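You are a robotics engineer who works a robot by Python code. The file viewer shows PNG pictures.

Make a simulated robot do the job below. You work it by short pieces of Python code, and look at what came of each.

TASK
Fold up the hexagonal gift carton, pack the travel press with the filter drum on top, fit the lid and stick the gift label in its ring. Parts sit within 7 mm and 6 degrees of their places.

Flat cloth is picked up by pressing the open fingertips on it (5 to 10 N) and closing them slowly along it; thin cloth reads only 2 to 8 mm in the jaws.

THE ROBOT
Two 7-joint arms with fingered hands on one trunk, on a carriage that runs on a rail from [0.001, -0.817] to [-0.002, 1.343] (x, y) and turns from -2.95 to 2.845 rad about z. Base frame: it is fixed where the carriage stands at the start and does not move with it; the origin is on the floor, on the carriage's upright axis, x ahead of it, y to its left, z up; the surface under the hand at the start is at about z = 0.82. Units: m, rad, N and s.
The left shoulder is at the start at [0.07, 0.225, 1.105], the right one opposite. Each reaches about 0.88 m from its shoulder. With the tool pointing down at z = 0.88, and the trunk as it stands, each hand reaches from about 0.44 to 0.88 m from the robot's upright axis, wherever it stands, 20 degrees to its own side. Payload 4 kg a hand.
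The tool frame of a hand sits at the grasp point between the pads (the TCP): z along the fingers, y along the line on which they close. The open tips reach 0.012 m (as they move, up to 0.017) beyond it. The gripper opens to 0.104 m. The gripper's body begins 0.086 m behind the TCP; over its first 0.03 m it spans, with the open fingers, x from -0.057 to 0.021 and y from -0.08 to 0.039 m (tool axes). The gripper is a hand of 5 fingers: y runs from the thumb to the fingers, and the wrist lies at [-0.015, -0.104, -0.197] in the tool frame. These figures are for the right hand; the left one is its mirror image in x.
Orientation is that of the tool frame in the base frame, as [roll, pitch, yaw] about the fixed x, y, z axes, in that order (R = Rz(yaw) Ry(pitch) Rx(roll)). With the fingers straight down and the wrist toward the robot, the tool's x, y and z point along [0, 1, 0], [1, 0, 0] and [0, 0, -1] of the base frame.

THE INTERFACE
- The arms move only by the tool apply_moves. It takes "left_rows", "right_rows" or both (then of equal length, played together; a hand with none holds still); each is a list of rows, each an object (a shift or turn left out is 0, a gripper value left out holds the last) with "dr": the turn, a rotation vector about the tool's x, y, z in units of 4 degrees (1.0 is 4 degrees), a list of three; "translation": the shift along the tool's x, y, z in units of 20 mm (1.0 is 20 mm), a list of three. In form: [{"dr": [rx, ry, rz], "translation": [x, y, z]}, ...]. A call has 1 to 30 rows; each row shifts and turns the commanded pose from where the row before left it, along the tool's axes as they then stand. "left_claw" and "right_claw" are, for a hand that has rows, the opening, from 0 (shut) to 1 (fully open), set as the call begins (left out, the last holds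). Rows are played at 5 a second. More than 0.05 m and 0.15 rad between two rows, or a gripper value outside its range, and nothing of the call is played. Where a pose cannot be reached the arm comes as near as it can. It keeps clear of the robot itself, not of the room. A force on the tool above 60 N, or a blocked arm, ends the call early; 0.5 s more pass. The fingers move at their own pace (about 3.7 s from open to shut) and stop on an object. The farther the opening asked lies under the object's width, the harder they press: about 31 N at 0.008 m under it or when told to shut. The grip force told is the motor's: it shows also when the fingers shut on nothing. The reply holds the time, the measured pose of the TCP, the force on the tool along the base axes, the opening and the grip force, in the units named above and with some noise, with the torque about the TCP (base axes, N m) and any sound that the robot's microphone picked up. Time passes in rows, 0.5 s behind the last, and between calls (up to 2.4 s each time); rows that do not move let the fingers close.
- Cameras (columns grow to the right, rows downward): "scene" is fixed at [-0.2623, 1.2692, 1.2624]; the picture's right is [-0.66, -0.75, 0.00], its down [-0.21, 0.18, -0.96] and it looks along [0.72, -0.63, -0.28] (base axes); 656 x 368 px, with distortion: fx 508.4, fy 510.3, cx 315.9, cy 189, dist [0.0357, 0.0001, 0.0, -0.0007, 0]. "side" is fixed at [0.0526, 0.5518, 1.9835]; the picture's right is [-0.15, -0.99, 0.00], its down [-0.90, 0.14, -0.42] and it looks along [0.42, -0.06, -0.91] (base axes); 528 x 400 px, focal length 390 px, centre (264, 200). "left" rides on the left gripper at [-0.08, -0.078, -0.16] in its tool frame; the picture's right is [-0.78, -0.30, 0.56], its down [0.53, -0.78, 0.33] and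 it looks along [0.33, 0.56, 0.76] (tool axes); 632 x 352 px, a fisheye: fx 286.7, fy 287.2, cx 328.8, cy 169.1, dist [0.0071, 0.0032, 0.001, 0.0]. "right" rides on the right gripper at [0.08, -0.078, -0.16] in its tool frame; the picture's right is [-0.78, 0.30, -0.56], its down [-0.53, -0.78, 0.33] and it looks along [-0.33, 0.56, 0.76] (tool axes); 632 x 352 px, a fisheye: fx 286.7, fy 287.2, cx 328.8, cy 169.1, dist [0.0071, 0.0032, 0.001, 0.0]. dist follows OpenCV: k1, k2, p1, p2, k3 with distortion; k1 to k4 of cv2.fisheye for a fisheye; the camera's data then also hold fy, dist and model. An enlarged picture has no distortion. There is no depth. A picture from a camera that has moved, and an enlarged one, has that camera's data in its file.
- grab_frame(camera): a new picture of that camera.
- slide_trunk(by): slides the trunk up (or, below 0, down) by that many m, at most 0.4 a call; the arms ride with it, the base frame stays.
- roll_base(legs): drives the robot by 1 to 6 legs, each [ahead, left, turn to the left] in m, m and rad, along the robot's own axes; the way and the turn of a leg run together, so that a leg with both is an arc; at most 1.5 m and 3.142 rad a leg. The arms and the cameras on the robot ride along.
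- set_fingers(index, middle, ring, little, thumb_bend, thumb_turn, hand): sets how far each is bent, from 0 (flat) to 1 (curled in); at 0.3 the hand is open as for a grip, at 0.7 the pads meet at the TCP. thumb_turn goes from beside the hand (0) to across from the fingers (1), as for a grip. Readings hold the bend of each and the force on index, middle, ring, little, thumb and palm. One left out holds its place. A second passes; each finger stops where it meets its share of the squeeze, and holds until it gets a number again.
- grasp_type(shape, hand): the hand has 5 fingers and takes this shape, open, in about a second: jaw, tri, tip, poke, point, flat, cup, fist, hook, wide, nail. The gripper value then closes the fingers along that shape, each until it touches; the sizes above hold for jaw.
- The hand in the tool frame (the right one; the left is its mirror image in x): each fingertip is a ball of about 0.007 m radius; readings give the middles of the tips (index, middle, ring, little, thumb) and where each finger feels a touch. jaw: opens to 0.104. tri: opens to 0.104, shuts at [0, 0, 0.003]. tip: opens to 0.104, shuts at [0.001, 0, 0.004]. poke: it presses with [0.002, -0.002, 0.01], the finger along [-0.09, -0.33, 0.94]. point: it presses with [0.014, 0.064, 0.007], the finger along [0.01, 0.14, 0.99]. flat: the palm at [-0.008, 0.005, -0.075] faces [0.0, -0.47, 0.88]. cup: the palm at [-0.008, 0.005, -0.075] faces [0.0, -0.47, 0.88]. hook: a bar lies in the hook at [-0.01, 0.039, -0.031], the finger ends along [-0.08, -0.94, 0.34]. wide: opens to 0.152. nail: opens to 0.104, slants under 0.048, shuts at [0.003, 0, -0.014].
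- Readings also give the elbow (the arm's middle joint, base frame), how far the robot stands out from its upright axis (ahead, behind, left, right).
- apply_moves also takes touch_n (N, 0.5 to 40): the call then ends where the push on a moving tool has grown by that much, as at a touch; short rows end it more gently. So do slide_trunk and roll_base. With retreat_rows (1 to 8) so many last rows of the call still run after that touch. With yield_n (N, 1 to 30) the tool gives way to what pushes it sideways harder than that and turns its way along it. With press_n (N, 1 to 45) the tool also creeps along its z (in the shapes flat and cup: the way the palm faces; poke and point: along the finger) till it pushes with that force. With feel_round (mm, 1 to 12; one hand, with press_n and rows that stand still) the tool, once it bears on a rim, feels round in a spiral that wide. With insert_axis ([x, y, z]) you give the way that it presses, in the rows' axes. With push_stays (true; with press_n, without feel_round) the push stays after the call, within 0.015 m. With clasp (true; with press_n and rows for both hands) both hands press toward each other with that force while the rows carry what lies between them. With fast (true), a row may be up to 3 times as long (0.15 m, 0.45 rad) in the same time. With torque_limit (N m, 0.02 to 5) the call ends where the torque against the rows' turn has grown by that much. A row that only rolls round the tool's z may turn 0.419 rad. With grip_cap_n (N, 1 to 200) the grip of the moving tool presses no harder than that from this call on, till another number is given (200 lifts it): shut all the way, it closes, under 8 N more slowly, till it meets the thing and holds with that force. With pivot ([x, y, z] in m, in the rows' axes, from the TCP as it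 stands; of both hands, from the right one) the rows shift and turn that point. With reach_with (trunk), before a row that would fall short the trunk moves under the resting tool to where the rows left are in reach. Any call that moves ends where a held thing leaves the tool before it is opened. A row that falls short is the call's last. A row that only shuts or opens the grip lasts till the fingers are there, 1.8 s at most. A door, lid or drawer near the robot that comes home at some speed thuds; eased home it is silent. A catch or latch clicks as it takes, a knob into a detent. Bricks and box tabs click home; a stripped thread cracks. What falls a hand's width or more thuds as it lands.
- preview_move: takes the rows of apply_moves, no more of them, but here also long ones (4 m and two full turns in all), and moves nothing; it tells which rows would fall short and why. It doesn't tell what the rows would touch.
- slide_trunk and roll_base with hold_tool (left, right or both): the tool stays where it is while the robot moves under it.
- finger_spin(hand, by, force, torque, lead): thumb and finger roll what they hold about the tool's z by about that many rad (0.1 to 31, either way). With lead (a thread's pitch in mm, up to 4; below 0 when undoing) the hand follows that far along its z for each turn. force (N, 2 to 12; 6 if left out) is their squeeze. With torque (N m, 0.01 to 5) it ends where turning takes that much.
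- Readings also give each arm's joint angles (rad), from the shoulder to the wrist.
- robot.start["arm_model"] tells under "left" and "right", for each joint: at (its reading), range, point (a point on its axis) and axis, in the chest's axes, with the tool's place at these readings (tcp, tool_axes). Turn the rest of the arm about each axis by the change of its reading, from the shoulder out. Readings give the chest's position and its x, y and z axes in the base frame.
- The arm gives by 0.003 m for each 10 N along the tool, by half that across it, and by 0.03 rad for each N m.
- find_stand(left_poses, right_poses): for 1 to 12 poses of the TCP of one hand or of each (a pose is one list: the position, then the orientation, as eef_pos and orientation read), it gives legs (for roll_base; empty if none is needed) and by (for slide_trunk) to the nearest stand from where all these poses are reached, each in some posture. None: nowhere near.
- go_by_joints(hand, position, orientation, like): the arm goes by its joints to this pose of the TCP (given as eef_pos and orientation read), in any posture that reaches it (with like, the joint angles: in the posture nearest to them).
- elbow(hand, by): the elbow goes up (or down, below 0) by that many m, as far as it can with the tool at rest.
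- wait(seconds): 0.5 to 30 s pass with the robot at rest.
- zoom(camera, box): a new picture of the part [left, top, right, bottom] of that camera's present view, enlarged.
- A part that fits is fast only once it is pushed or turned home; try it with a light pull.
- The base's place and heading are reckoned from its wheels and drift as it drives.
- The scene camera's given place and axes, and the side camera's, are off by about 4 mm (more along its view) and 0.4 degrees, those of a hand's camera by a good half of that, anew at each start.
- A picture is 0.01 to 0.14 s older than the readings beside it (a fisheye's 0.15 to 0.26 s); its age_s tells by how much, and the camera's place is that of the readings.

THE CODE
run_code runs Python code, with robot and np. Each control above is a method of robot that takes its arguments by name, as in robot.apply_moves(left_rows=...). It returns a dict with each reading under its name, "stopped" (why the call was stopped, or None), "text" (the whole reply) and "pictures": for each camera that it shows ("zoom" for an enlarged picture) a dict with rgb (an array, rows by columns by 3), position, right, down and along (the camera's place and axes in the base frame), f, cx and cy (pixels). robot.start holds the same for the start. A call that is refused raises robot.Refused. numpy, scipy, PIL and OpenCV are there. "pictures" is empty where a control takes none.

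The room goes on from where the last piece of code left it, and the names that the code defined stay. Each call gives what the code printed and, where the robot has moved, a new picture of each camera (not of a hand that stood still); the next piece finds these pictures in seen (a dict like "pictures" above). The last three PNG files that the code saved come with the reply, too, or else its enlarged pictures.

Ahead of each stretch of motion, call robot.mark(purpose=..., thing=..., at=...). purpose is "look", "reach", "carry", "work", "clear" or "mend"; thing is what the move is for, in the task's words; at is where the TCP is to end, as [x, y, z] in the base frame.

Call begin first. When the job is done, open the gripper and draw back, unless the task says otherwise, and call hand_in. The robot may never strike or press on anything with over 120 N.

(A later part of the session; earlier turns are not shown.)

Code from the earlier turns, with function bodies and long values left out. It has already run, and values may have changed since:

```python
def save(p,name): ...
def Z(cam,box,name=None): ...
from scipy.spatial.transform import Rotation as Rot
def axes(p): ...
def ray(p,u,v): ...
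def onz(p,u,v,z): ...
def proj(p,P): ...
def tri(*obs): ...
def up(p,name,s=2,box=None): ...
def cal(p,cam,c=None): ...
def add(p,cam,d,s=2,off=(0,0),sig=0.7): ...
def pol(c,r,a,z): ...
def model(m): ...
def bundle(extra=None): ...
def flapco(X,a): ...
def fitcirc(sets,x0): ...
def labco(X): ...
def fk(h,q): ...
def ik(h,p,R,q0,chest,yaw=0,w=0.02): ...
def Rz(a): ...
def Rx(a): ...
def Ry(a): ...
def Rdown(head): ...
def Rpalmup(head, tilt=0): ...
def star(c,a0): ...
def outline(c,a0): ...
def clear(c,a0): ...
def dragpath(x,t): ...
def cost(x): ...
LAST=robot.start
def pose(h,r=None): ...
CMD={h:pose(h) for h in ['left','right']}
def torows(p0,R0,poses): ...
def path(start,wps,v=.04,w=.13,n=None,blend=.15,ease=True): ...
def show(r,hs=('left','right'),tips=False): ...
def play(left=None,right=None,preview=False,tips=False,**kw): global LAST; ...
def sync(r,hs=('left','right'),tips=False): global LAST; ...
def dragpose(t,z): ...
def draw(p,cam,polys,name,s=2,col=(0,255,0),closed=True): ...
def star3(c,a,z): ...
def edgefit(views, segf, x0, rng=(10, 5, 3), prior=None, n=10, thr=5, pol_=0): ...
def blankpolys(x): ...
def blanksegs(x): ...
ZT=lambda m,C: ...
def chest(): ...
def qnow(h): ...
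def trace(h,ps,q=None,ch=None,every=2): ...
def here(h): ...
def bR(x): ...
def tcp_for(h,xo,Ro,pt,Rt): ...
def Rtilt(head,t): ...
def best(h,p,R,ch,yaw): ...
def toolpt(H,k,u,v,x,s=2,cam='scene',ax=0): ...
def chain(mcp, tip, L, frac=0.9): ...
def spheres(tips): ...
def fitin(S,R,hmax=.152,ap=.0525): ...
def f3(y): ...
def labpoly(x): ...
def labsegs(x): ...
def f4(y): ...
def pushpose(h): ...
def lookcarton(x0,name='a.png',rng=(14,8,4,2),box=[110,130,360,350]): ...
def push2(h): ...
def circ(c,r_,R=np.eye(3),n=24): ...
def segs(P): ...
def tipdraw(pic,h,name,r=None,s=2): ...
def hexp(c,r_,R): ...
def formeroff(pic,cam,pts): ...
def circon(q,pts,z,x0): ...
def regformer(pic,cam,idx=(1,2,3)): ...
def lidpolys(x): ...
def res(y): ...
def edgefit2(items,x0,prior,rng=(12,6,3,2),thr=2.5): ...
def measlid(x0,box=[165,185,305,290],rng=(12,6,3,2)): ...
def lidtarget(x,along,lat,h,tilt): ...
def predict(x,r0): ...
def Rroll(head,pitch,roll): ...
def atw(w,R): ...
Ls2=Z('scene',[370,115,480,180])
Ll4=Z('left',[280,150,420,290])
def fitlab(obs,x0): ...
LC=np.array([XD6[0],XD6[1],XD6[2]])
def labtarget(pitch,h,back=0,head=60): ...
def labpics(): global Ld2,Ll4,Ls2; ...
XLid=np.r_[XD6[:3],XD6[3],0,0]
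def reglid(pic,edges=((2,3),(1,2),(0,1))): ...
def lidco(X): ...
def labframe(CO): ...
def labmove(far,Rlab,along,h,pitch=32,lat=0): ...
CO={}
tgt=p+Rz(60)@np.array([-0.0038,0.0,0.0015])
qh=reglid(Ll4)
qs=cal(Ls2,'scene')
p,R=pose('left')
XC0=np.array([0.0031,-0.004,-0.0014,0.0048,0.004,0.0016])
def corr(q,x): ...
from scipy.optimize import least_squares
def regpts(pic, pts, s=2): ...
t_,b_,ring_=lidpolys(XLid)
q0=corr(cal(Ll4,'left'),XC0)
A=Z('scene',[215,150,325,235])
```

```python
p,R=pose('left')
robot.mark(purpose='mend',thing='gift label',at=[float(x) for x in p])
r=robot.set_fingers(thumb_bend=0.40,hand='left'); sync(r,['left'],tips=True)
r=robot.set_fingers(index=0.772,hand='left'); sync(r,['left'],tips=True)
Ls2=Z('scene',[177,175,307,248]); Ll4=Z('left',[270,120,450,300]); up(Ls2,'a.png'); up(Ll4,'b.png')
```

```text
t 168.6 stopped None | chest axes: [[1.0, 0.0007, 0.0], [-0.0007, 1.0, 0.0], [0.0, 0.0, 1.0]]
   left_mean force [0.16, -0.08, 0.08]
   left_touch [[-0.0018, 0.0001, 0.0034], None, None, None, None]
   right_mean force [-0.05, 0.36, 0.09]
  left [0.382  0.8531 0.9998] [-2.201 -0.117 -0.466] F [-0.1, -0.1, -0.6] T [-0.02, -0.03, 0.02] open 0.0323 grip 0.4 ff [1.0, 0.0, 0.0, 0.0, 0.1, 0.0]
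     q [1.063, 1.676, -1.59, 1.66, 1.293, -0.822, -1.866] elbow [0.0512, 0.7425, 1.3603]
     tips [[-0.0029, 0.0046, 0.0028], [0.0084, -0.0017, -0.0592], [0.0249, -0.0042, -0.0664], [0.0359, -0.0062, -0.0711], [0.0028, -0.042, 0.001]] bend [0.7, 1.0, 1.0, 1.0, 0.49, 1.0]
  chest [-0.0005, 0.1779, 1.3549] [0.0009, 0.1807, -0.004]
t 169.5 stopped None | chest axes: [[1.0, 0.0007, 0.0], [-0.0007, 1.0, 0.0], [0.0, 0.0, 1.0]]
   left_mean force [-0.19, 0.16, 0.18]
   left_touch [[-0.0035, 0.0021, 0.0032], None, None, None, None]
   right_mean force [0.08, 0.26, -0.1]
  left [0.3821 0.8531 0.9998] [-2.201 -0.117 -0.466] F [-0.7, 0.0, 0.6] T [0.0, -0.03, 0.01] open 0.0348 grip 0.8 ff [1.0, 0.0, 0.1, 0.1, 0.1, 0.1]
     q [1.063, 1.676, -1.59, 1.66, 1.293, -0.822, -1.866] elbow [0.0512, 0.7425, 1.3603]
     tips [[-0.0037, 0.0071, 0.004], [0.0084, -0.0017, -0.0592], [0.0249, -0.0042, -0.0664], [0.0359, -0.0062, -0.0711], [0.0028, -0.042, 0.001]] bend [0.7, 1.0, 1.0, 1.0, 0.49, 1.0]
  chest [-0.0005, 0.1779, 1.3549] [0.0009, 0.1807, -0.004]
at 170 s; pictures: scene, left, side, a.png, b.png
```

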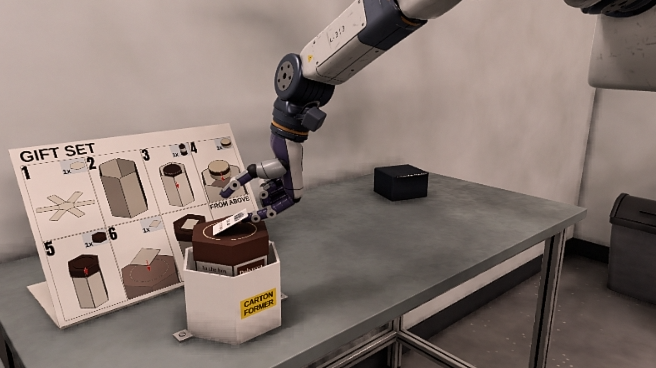

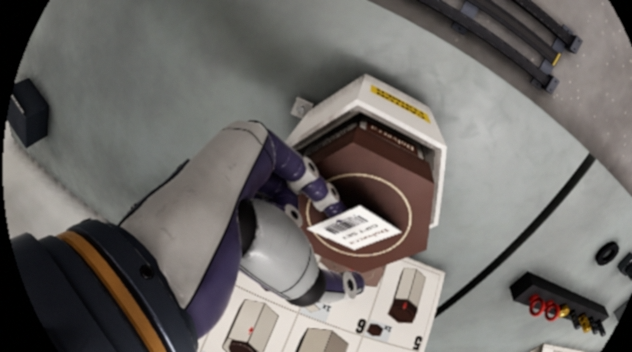

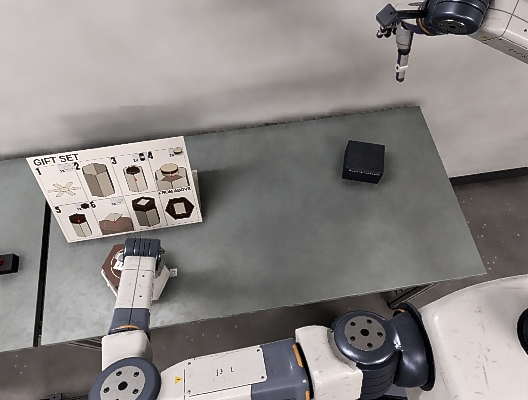

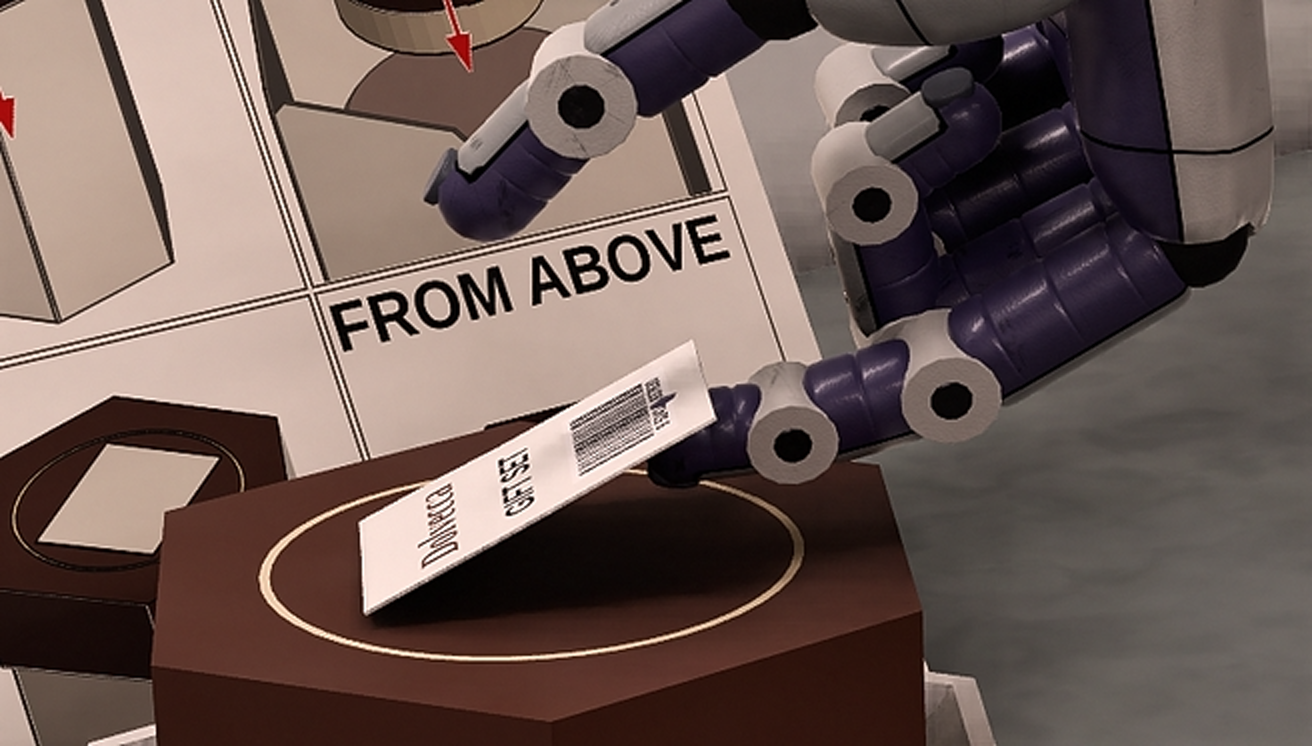

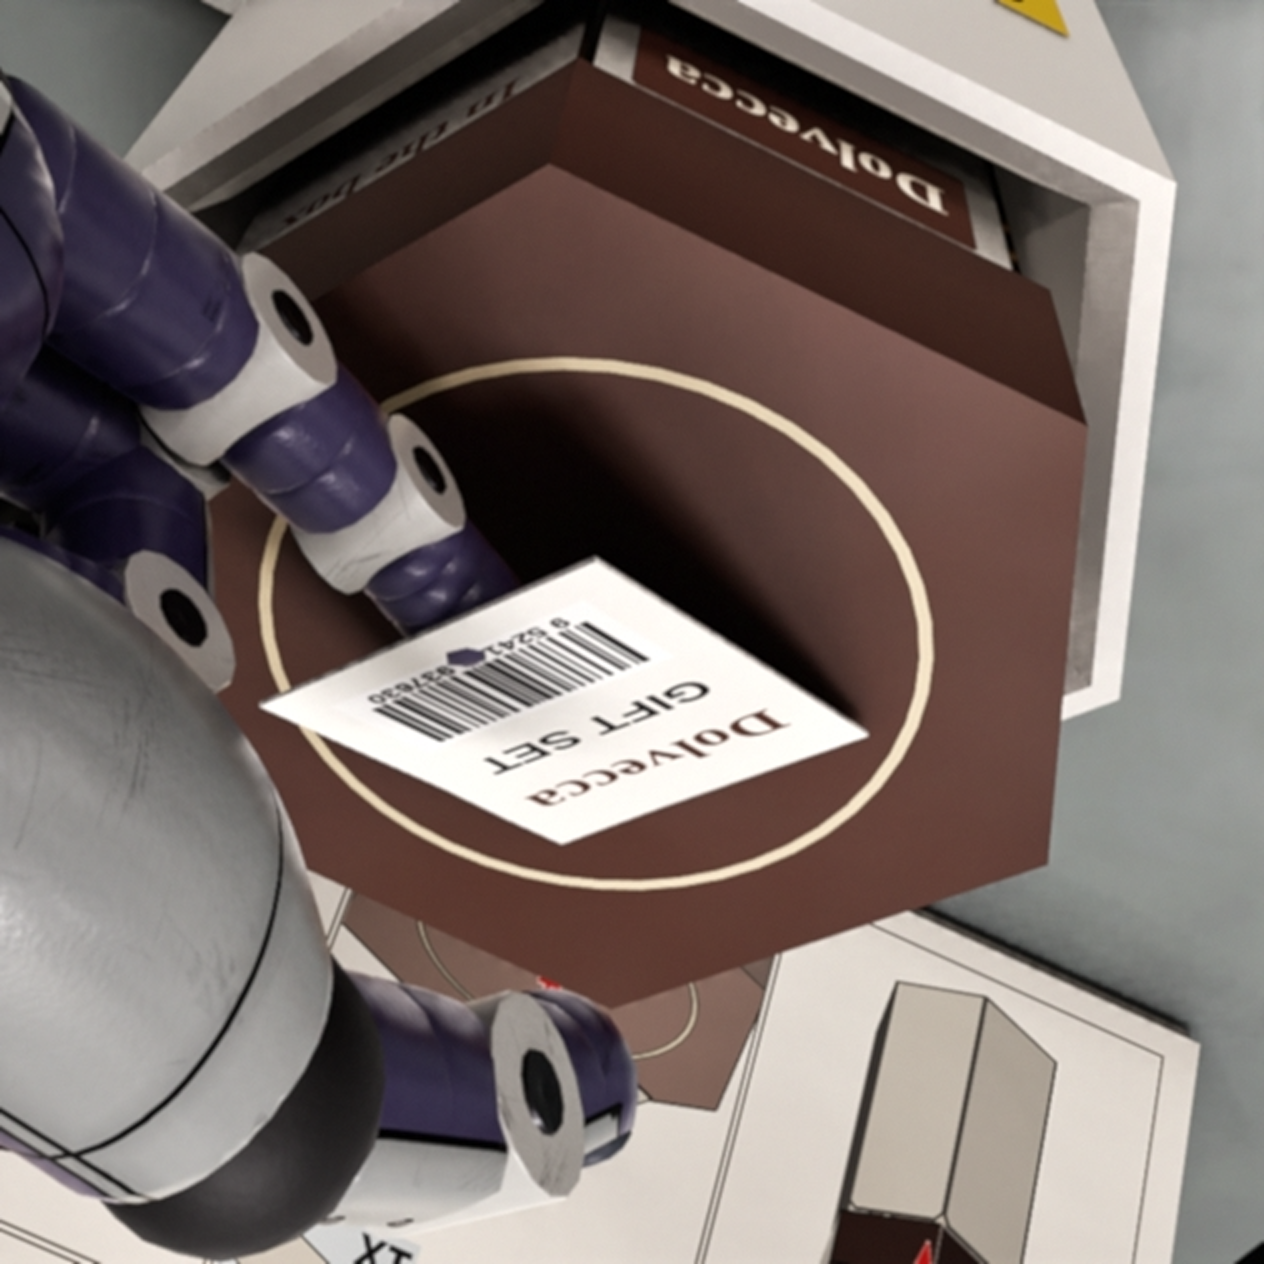

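```python
print(r['text'])
Ls2=Z('scene',[177,175,307,248]); up(Ls2,'a.png')
```

```text
time_s: 169.5
left_eef_pos: [0.3821, 0.8531, 0.9998]
left_orientation: [-2.201, -0.117, -0.466]
left_contact_force: [-0.7, 0.0, 0.6]
left_mean force: [-0.19, 0.16, 0.18]
left_torque: [0.0, -0.03, 0.01]
left_opening: 0.0348
left_finger_force: 0.8
left_shape: fingers
left_bend: [0.7, 1.0, 1.0, 1.0, 0.49, 1.0]
left_finger forces: [1.0, 0.0, 0.1, 0.1, 0.1, 0.1]
left_fingertips: [[-0.0037, 0.0071, 0.004], [0.0084, -0.0017, -0.0592], [0.0249, -0.0042, -0.0664], [0.0359, -0.0062, -0.0711], [0.0028, -0.042, 0.001]]
left_touch: [[-0.0035, 0.0021, 0.0032], -, -, -, -]
left_joint angles: [1.063, 1.676, -1.59, 1.66, 1.293, -0.822, -1.866]
left_elbow: [0.0512, 0.7425, 1.3603]
right_eef_pos: [0.6046, 0.2114, 1.3964]
right_orientation: [-3.141, 0.0, 1.572]
right_contact_force: [-0.6, 0.4, -0.4]
right_mean force: [0.08, 0.26, -0.1]
right_torque: [-0.01, -0.01, 0.02]
right_opening: 0.1037
right_finger_force: 0.1
right_shape: jaw
right_bend: [0.3, 0.3, 0.3, 0.3, 0.3, 0.97]
right_finger forces: [0.0, 0.1, 0.1, 0.0, 0.1, 0.0]
right_fingertips: [[0.0062, 0.0583, 0.0027], [-0.0111, 0.0587, 0.0042], [-0.0278, 0.0597, 0.0001], [-0.0431, 0.057, -0.0183], [0.0007, -0.0592, 0.0026]]
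right_joint angles: [1.957, 0.164, -1.386, 1.306, -1.857, 1.635, -2.033]
right_elbow: [0.3822, -0.0812, 1.4878]
trunk travel left (down, up): [-0.85, 0.09]
robot x, y, heading: [0.0009, 0.1807, -0.004]
stands out: [0.681, 0.228, 1.384, 1.216]
chest position: [-0.0005, 0.1779, 1.3549]
chest axes: [[1.0, 0.0007, 0.0], [-0.0007, 1.0, 0.0], [0.0, 0.0, 1.0]]
at 170 s; pictures: a.png
```

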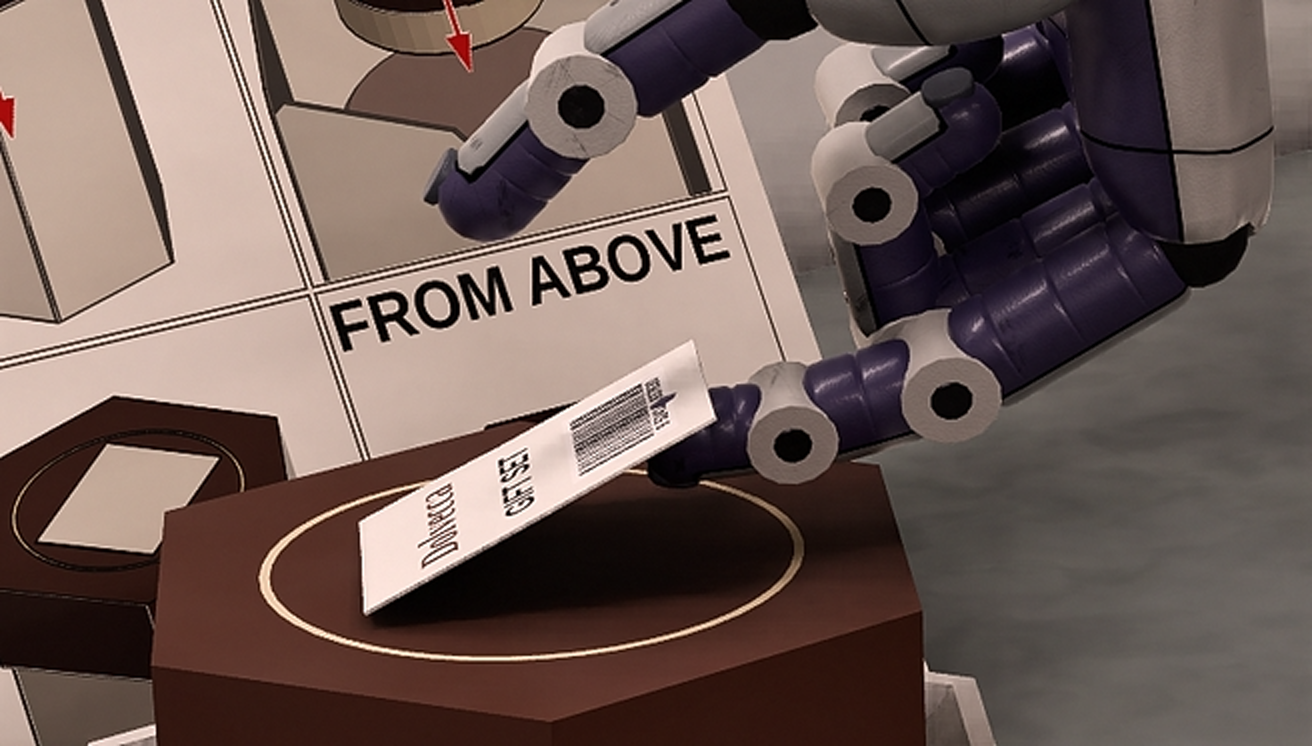

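```python
r=robot.apply_moves(left_rows=[{}],grip_cap_n=200); sync(r,['left'],tips=True)
if LAST['left_bend'][0]<0.74:
    r=robot.set_fingers(index=0.772,hand='left'); sync(r,['left'],tips=True)
Ls2=Z('scene',[177,175,307,248]); Ll4=Z('left',[270,120,450,300]); up(Ls2,'a.png'); up(Ll4,'b.png')
```

```text
t 170.2 stopped None | chest axes: [[1.0, 0.0007, 0.0], [-0.0007, 1.0, 0.0], [0.0, 0.0, 1.0]]
   left_mean force [-0.07, -0.1, 0.14]
   left_touch [[-0.0032, 0.002, 0.0038], None, None, None, None]
   right_mean force [-0.27, -0.14, 0.24]
   left joints allow a turn about the tool's z of [2.269, -0.873]
  left [0.382  0.8531 0.9998] [-2.201 -0.117 -0.466] F [0.1, -0.2, -0.4] T [-0.01, 0.0, -0.02] open 0.0382 grip 0.8 ff [1.0, 0.0, 0.0, 0.0, 0.1, 0.1]
     q [1.063, 1.676, -1.59, 1.66, 1.293, -0.822, -1.866] elbow [0.0512, 0.7425, 1.3603]
     tips [[-0.0037, 0.0071, 0.004], [0.0084, -0.0017, -0.0592], [0.0249, -0.0042, -0.0664], [0.0359, -0.0062, -0.0711], [0.0046, -0.0457, 0.0016]] bend [0.7, 1.0, 1.0, 1.0, 0.44, 1.0]
  chest [-0.0005, 0.1779, 1.3549] [0.0009, 0.1807, -0.004]
t 171.1 stopped None | chest axes: [[1.0, 0.0007, 0.0], [-0.0007, 1.0, 0.0], [0.0, 0.0, 1.0]]
   left_mean force [-0.02, -0.06, 0.19]
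   left_touch [[-0.0044, -0.005, -0.0022], None, None, None, None]
   right_mean force [0.03, 0.27, 0.02]
  left [0.382  0.8531 0.9998] [-2.201 -0.117 -0.466] F [0.3, -0.1, 0.2] T [0.0, 0.01, 0.01] open 0.0324 grip 0.0 ff [1.0, 0.0, 0.0, 0.0, 0.1, 0.0]
     q [1.063, 1.676, -1.59, 1.66, 1.293, -0.822, -1.866] elbow [0.0512, 0.7425, 1.3603]
     tips [[-0.0061, 0.0002, 0.0001], [0.0084, -0.0017, -0.0592], [0.0249, -0.0042, -0.0664], [0.0359, -0.0062, -0.0711], [0.0046, -0.0457, 0.0016]] bend [0.73, 1.0, 1.0, 1.0, 0.44, 1.0]
  chest [-0.0005, 0.1779, 1.3549] [0.0009, 0.1807, -0.004]
at 171 s; pictures: scene, side, a.png, b.png
```

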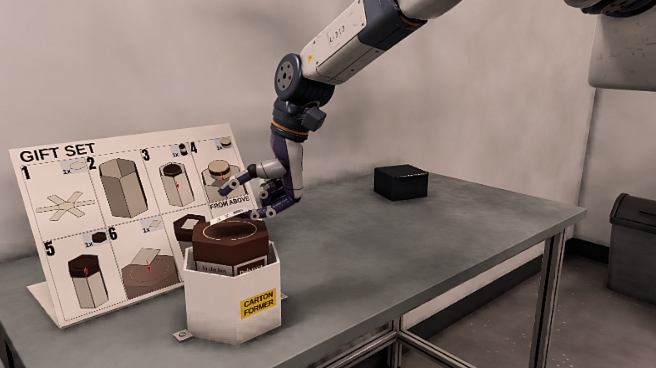

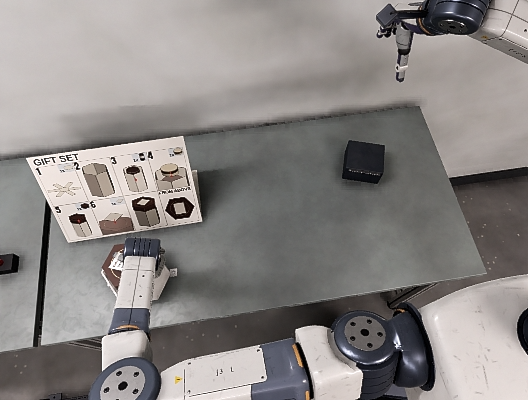

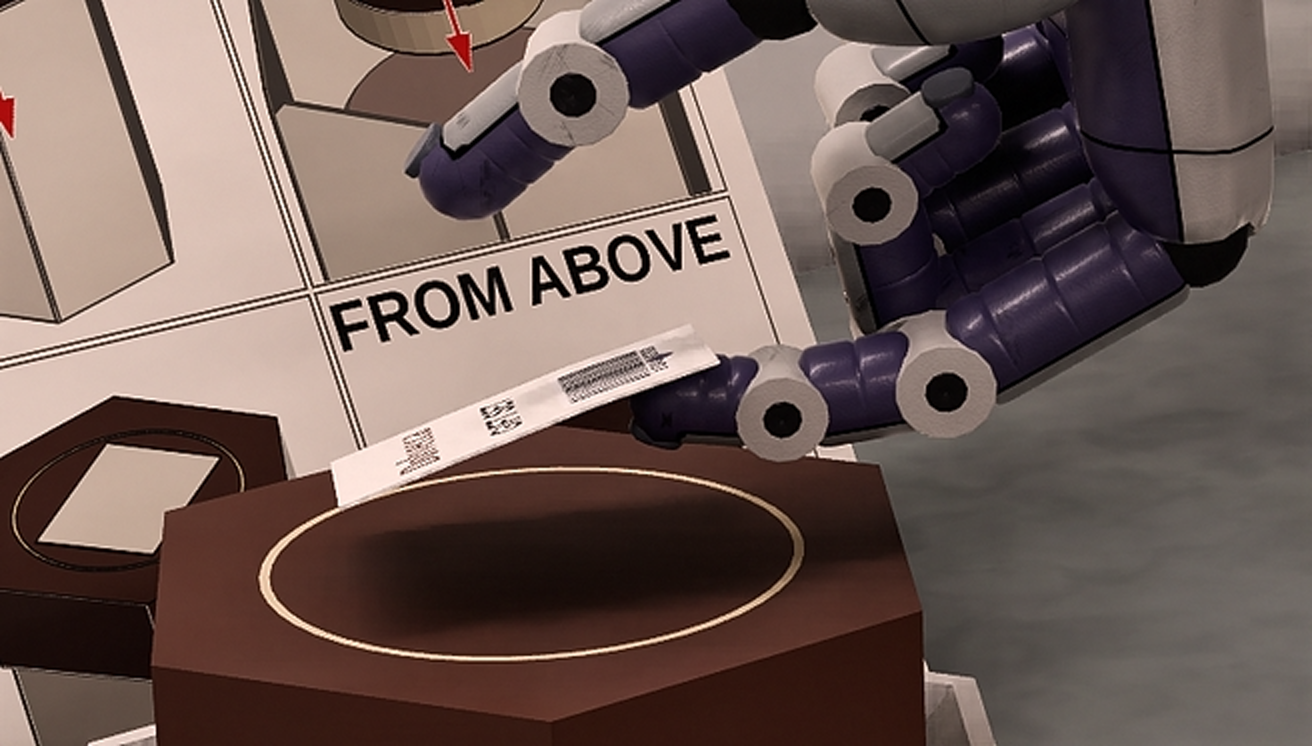

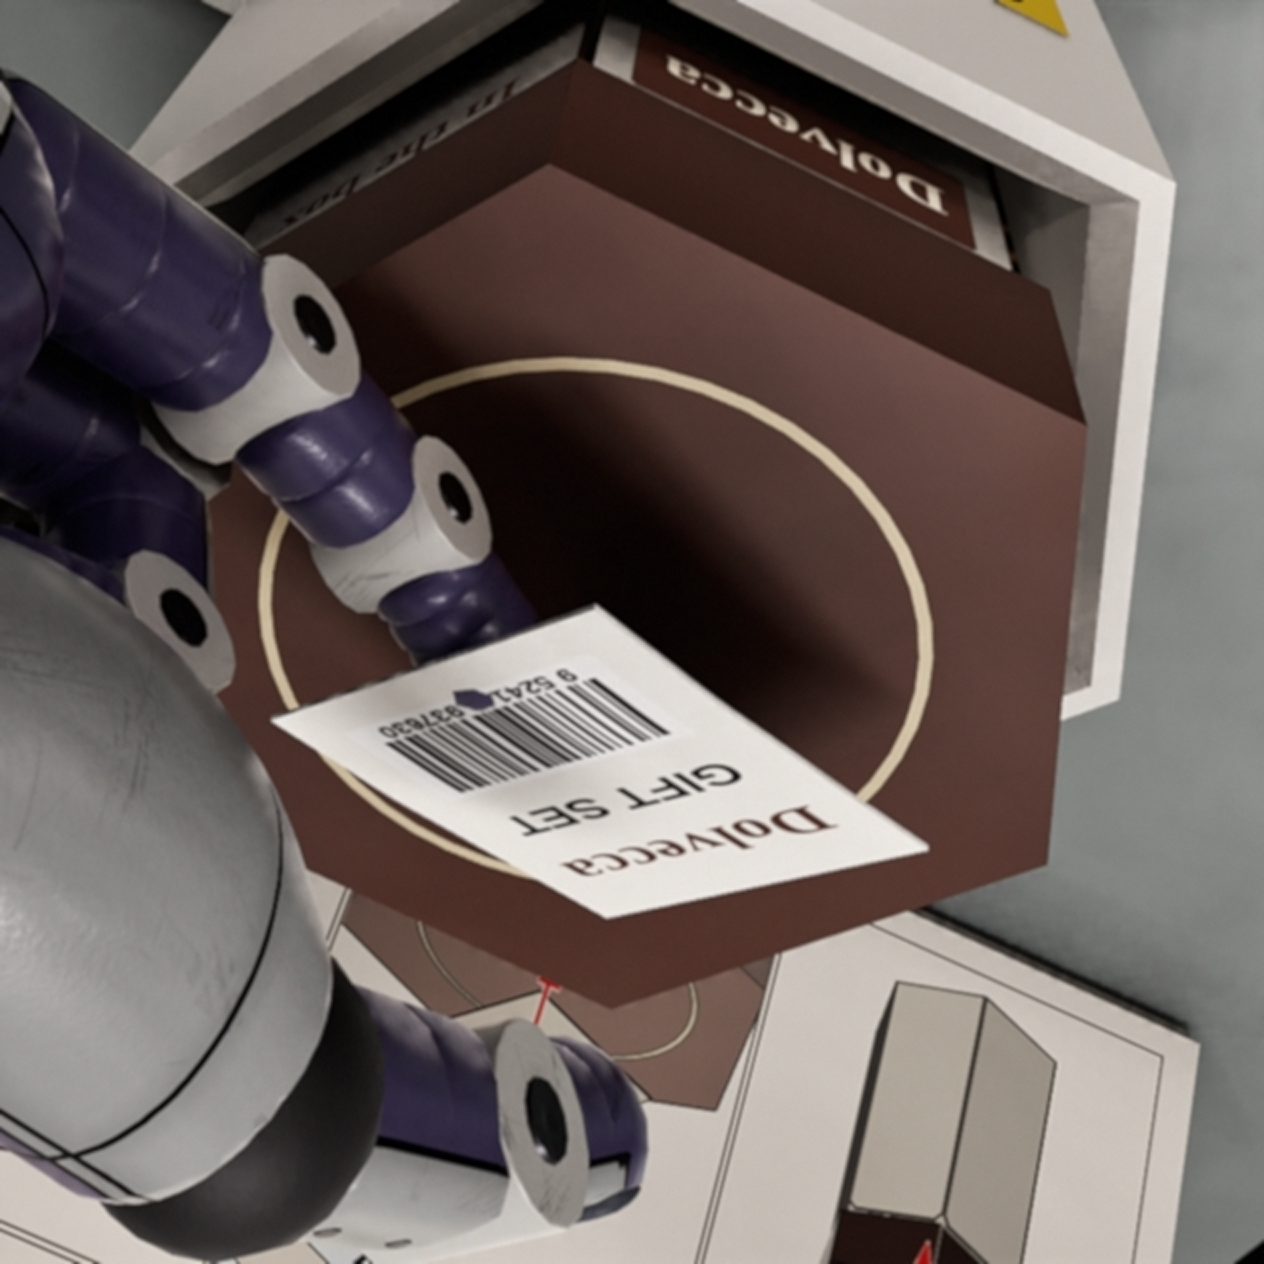

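```python
r=robot.wait(seconds=1.5); sync(r,['left'],tips=True)
Ls2=Z('scene',[177,175,307,248]); Ll4=Z('left',[270,120,450,300]); Ld2=Z('side',[85,230,173,296]); up(Ls2,'a.png'); up(Ll4,'b.png'); up(Ld2,'c.png')
```

```text
t 172.6 stopped None | chest axes: [[1.0, 0.0007, 0.0], [-0.0007, 1.0, 0.0], [0.0, 0.0, 1.0]]
   left_mean force [0.12, -0.03, -0.01]
   left_touch [[-0.0047, -0.0051, -0.0024], None, None, None, None]
   right_mean force [-0.07, 0.12, -0.12]
  left [0.382  0.8531 0.9998] [-2.201 -0.117 -0.466] F [0.1, -0.4, 0.0] T [0.04, 0.02, 0.0] open 0.0324 grip 0.6 ff [1.0, 0.0, 0.0, 0.0, 0.0, 0.0]
     q [1.063, 1.676, -1.59, 1.66, 1.293, -0.822, -1.866] elbow [0.0512, 0.7425, 1.3603]
     tips [[-0.0061, 0.0002, 0.0001], [0.0084, -0.0017, -0.0592], [0.0249, -0.0042, -0.0664], [0.0359, -0.0062, -0.0711], [0.0046, -0.0457, 0.0016]] bend [0.73, 1.0, 1.0, 1.0, 0.44, 1.0]
  chest [-0.0005, 0.1779, 1.3549] [0.0009, 0.1807, -0.004]
at 173 s; pictures: scene, side, a.png, b.png, c.png
```

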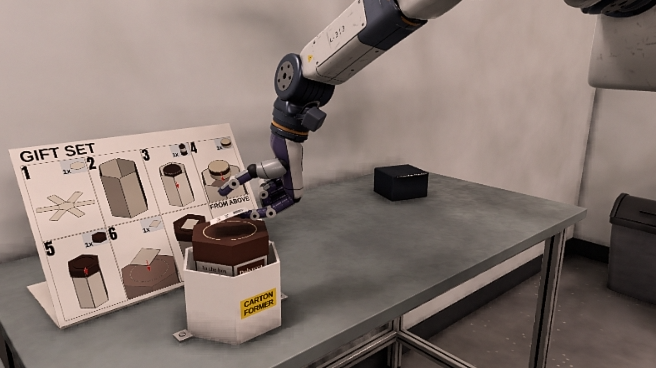

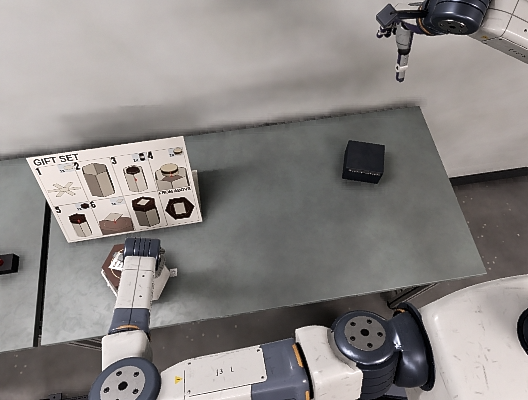

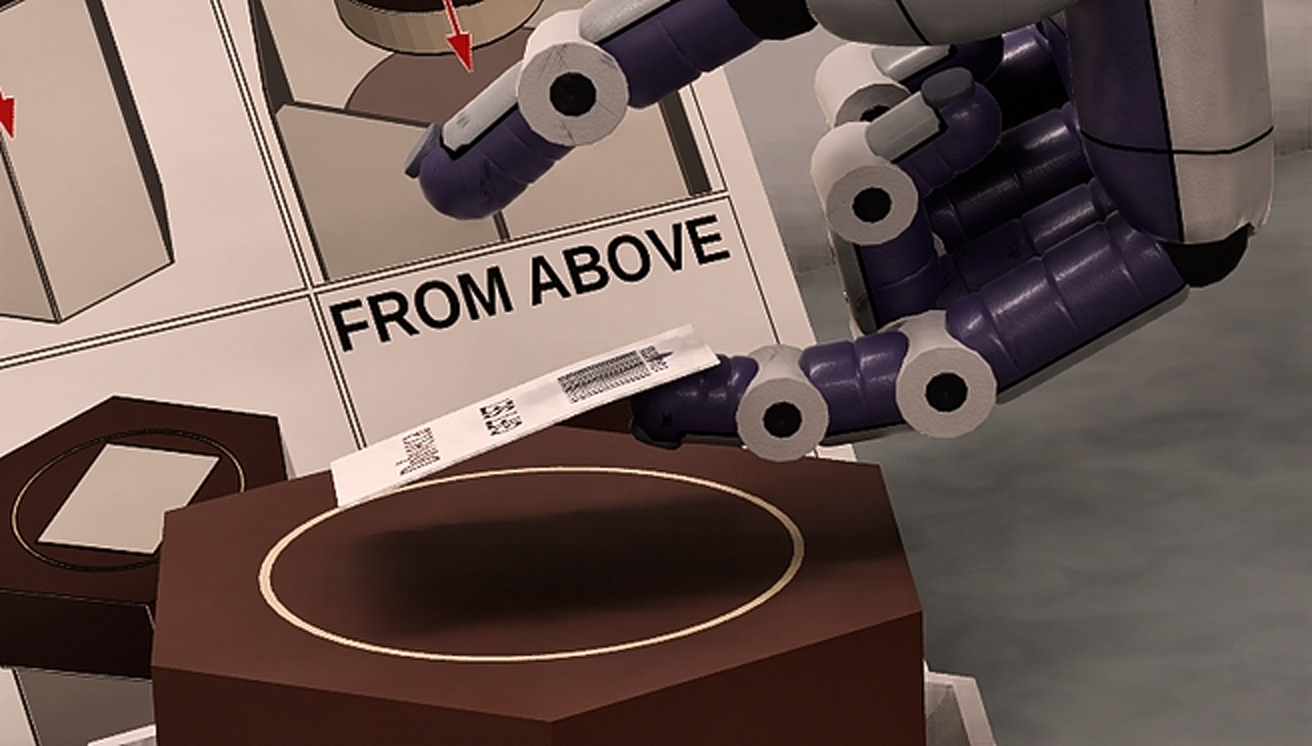

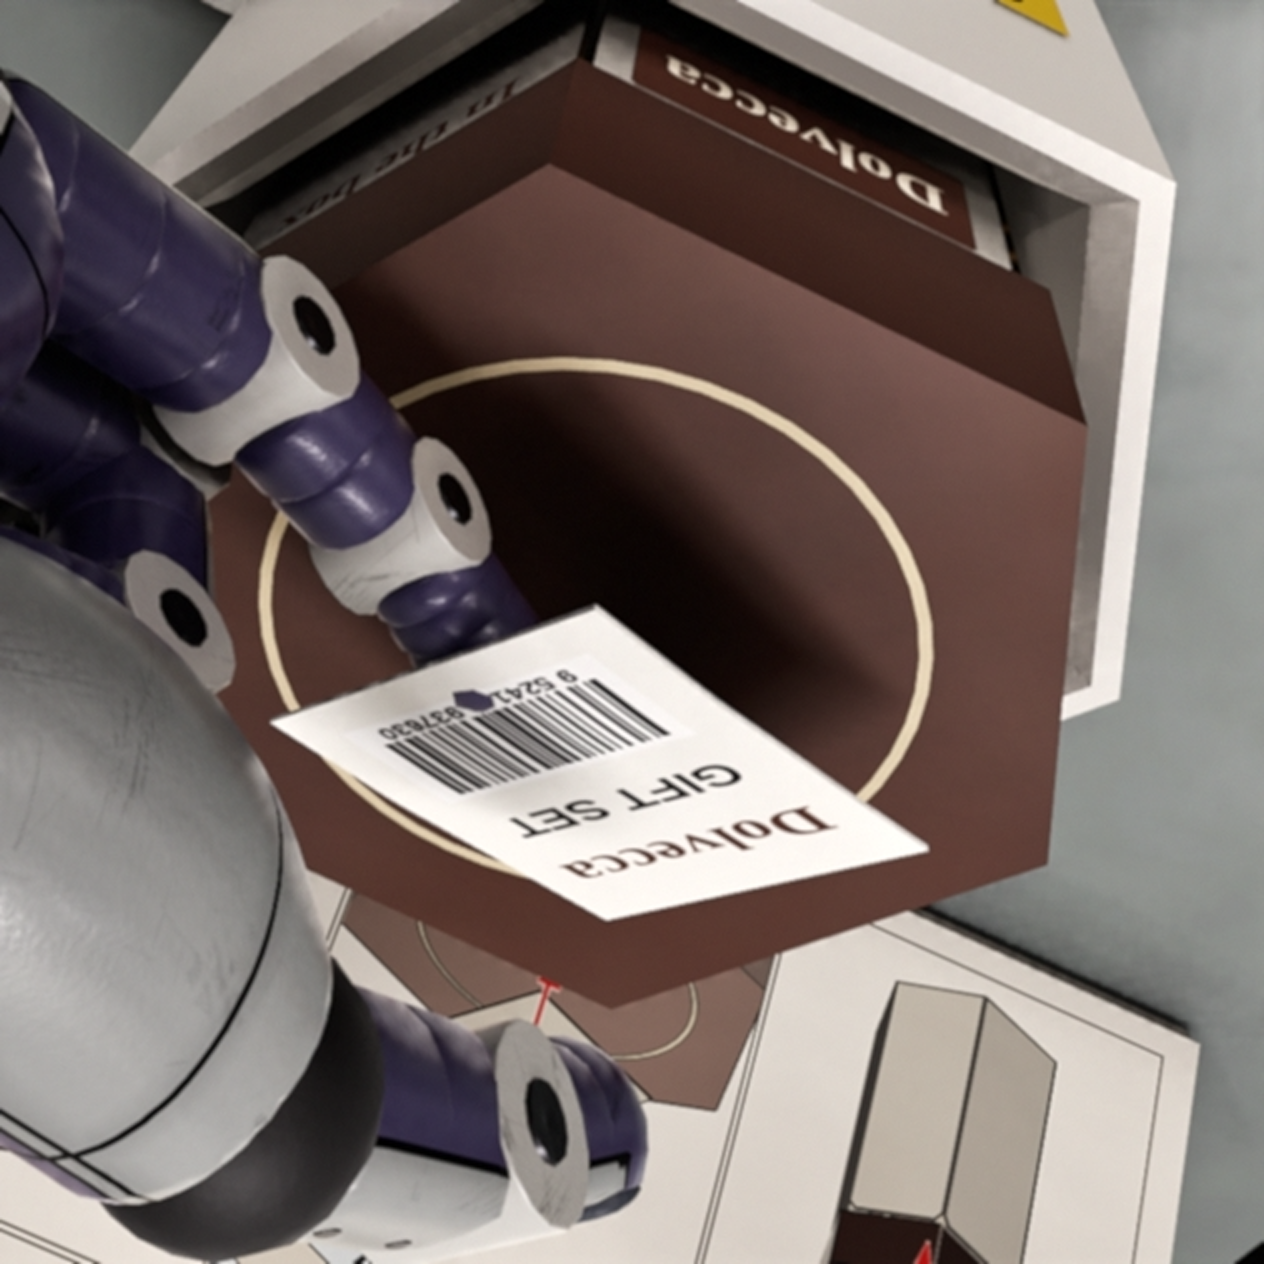

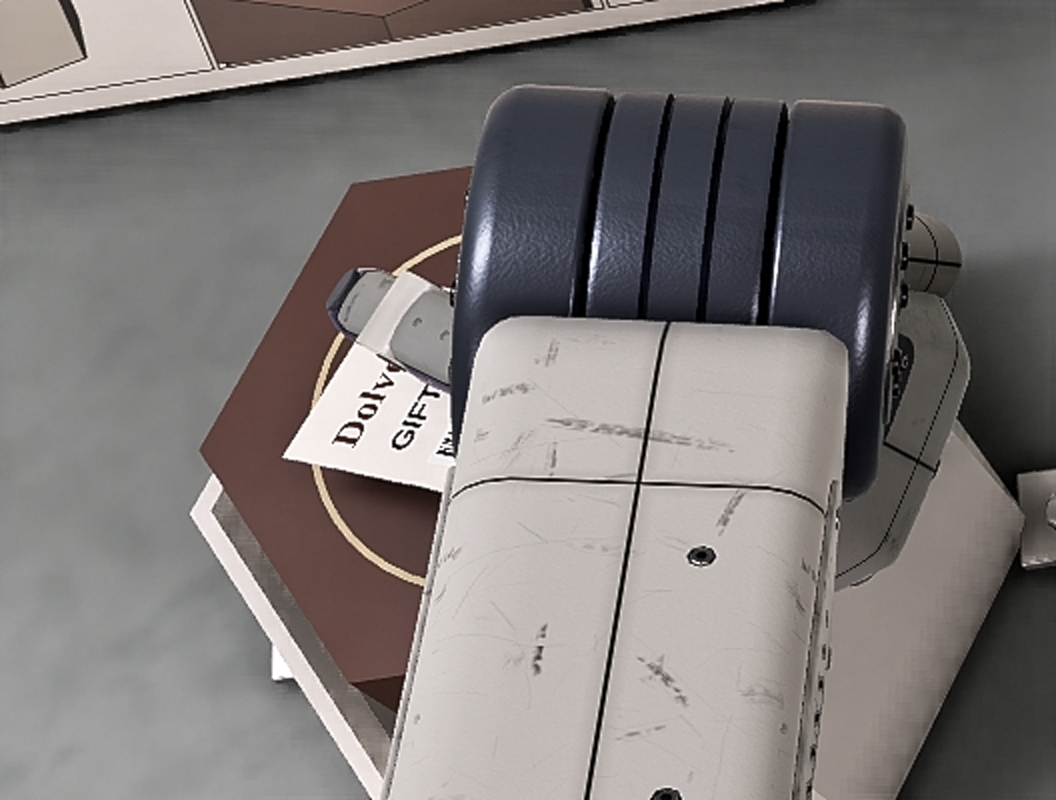

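```python
r=robot.set_fingers(index=0.785,hand='left'); sync(r,['left'],tips=True)
Ls2=Z('scene',[177,175,307,248]); Ll4=Z('left',[270,120,450,300]); up(Ls2,'a.png'); up(Ll4,'b.png')
```

```text
t 173.5 stopped None | chest axes: [[1.0, 0.0007, 0.0], [-0.0007, 1.0, 0.0], [0.0, 0.0, 1.0]]
   left_mean force [-0.08, -0.12, 0.11]
   left_touch [[-0.0039, -0.0094, -0.0048], None, None, None, None]
   right_mean force [-0.29, 0.06, 0.38]
  left [0.382  0.8531 0.9998] [-2.201 -0.117 -0.466] F [0.0, 0.1, -1.2] T [0.0, -0.02, 0.02] open 0.0296 grip 0.7 ff [1.0, 0.0, 0.0, 0.1, 0.0, 0.0]
     q [1.063, 1.676, -1.59, 1.66, 1.293, -0.822, -1.866] elbow [0.0512, 0.7425, 1.3603]
     tips [[-0.0054, -0.0032, -0.0029], [0.0084, -0.0017, -0.0592], [0.0249, -0.0042, -0.0664], [0.0359, -0.0062, -0.0711], [0.0046, -0.0457, 0.0016]] bend [0.74, 1.0, 1.0, 1.0, 0.44, 1.0]
  chest [-0.0005, 0.1779, 1.3549] [0.0009, 0.1807, -0.004]
at 174 s; pictures: scene, side, a.png, b.png
```

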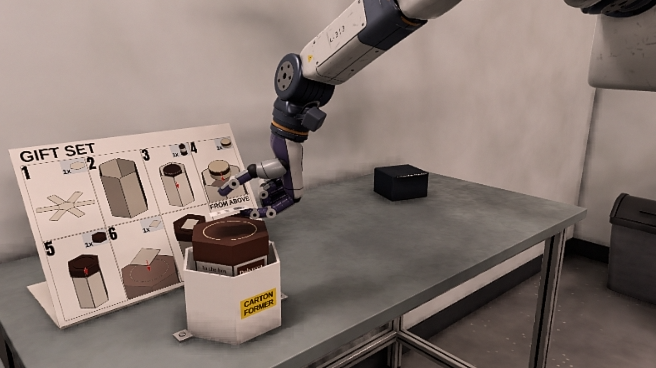

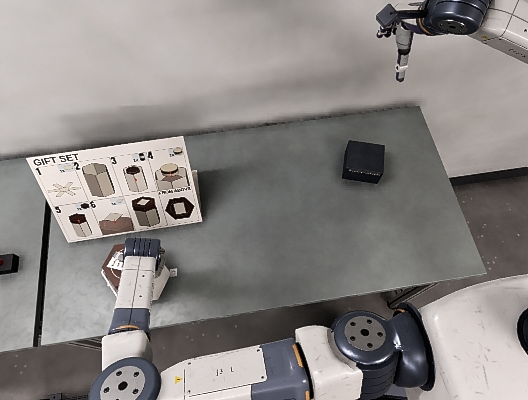

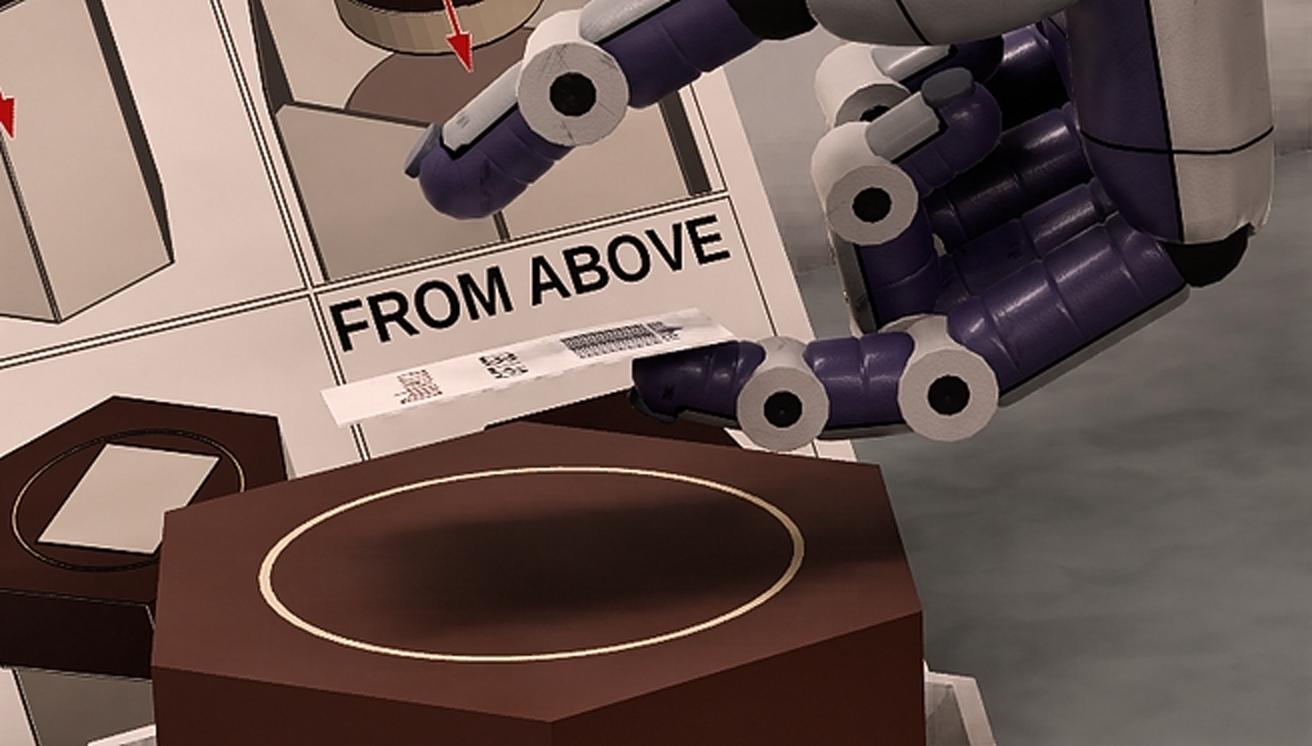

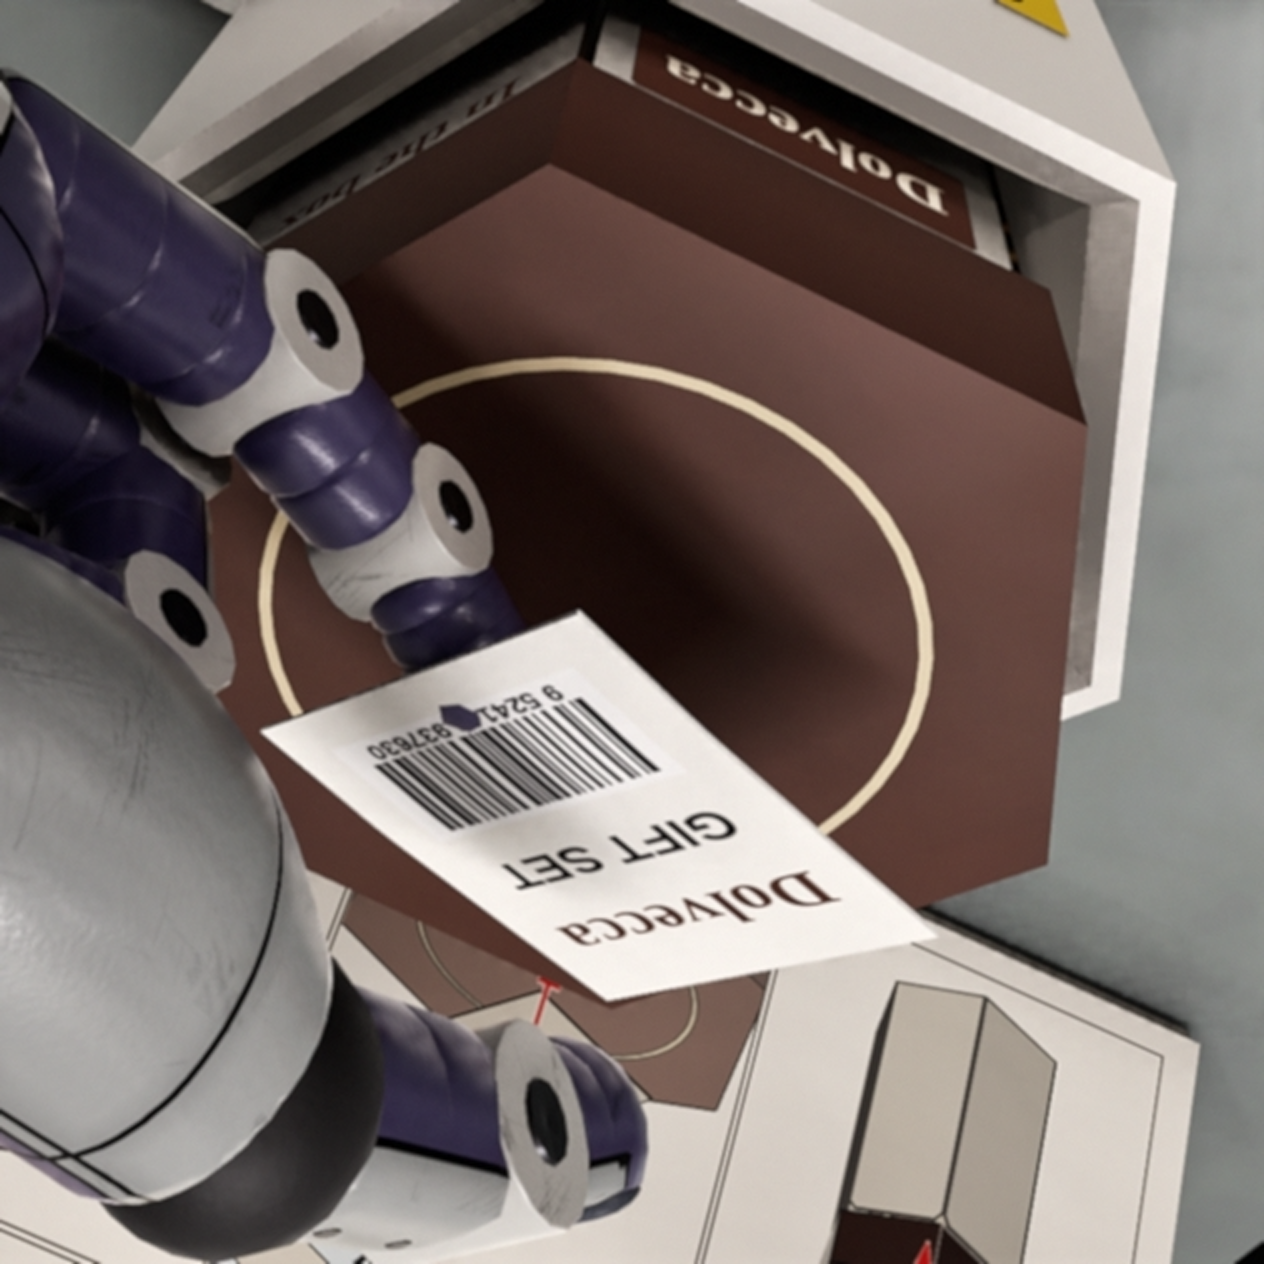

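```python
qh=regpts(Ll4,[(t_[0],(611,1007)),(t_[1],(1048,864)),(t_[2],(1087,425)),(t_[3],(550,164))]) if False else None
def regpts(pic,pts,s=2):
    q=cal(pic,'left')
    def f(x):
        qq=corr(q,x); return np.r_[np.concatenate([np.ravel(proj(qq,X))[:2]-np.array(uv)/s for X,uv in pts]),(x-XC0)/.003*0.5]
    o=least_squares(f,XC0,x_scale=1e-3); print('cam',o.x.round(4),'res',o.fun[:-6].round(1)); return corr(q,o.x)
LP=[(t_[0],(611,1007)),(t_[1],(1048,864)),(t_[2],(1087,425)),(t_[3],(550,164))]
def meas(pairs,LP):
    global qh,qs
    qh=regpts(Ll4,LP); qs=cal(Ls2,'scene'); p,R=pose('left')
    for k,a,b in pairs:
        X,e=tri((qs,a[0]/2,a[1]/2),(qh,b[0]/2,b[1]/2)); CO[k]=X; print(k,lidco(X).round(4),np.round(e[0],4),'tool',(R.T@(X-p)).round(4))
    for i in (0,4): print('tip',i,lidco(p+R@np.array(LAST['left_fingertips'][i])).round(4))
    if LAST['left_touch'][0]: print('touch',lidco(p+R@np.array(LAST['left_touch'][0])).round(4))
meas((('TL',(337,427),(939,937)),('TR',(320,391),(608,1001)),('BL',(739,339),(579,611)),('BR',(696,308),(261,732)),('DIP',(783,409),(455,504)),('PIP',(947,394),(318,316)),('C',(668,328),(460,717)),('TIP',(572,94),(547,1120))),LP)
far,Rlab=labframe(CO); print(Rot.from_matrix(Rlab).as_euler('ZYX',degrees=True))
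p,R=pose('left'); print('thumb in label frame',Rlab.T@(p+R@np.array(LAST['left_fingertips'][4])-far), 'contact',Rlab.T@(CO['C']-far)); print((Rlab.T@R).round(2))
```

```text
cam [ 0.0041 -0.0034 -0.0001  0.0048  0.0012  0.0024] res [ 0.3 -0.  -0.2 -0.3  0.2  0.6 -0.2 -0.3]
TL [0.0285 0.0305 0.0346] 0.0002 tool [-0.0291 -0.0409  0.0377]
TR [ 0.0317 -0.0146  0.0251] 0.0002 tool [ 0.0147 -0.0294  0.0468]
BL [-0.0313  0.0247  0.0427] 0.0003 tool [-0.0259 -0.0118 -0.0153]
BR [-0.0276 -0.0209  0.033 ] 0.0001 tool [ 0.0184 -0.0004 -0.0057]
DIP [-0.0387  0.0124  0.0266] 0.0001 tool [-0.016   0.007  -0.0116]
PIP [-0.064   0.014   0.0278] 0.0003 tool [-0.0189  0.0206 -0.033 ]
C [-0.0221  0.0034  0.0378] 0.0001 tool [-0.0048 -0.0105 -0.0045]
TIP [-0.0087  0.0108  0.0782] 0.0 tool [-0.0067 -0.0517 -0.0176]
tip 0 [-0.025   0.003   0.0309]
tip 4 [ 0.004  -0.0015  0.0635]
touch [-0.0229  0.0024  0.0372]
[65.5448  7.6116 12.0021]
thumb in label frame [-0.0312 -0.0005  0.0306] contact [-0.0529  0.0007  0.0008]
[[-0.05 -0.48  0.88]
 [-0.95 -0.25 -0.2 ]
 [ 0.31 -0.84 -0.44]]
at 174 s; pictures: none, as the robot has not moved
```

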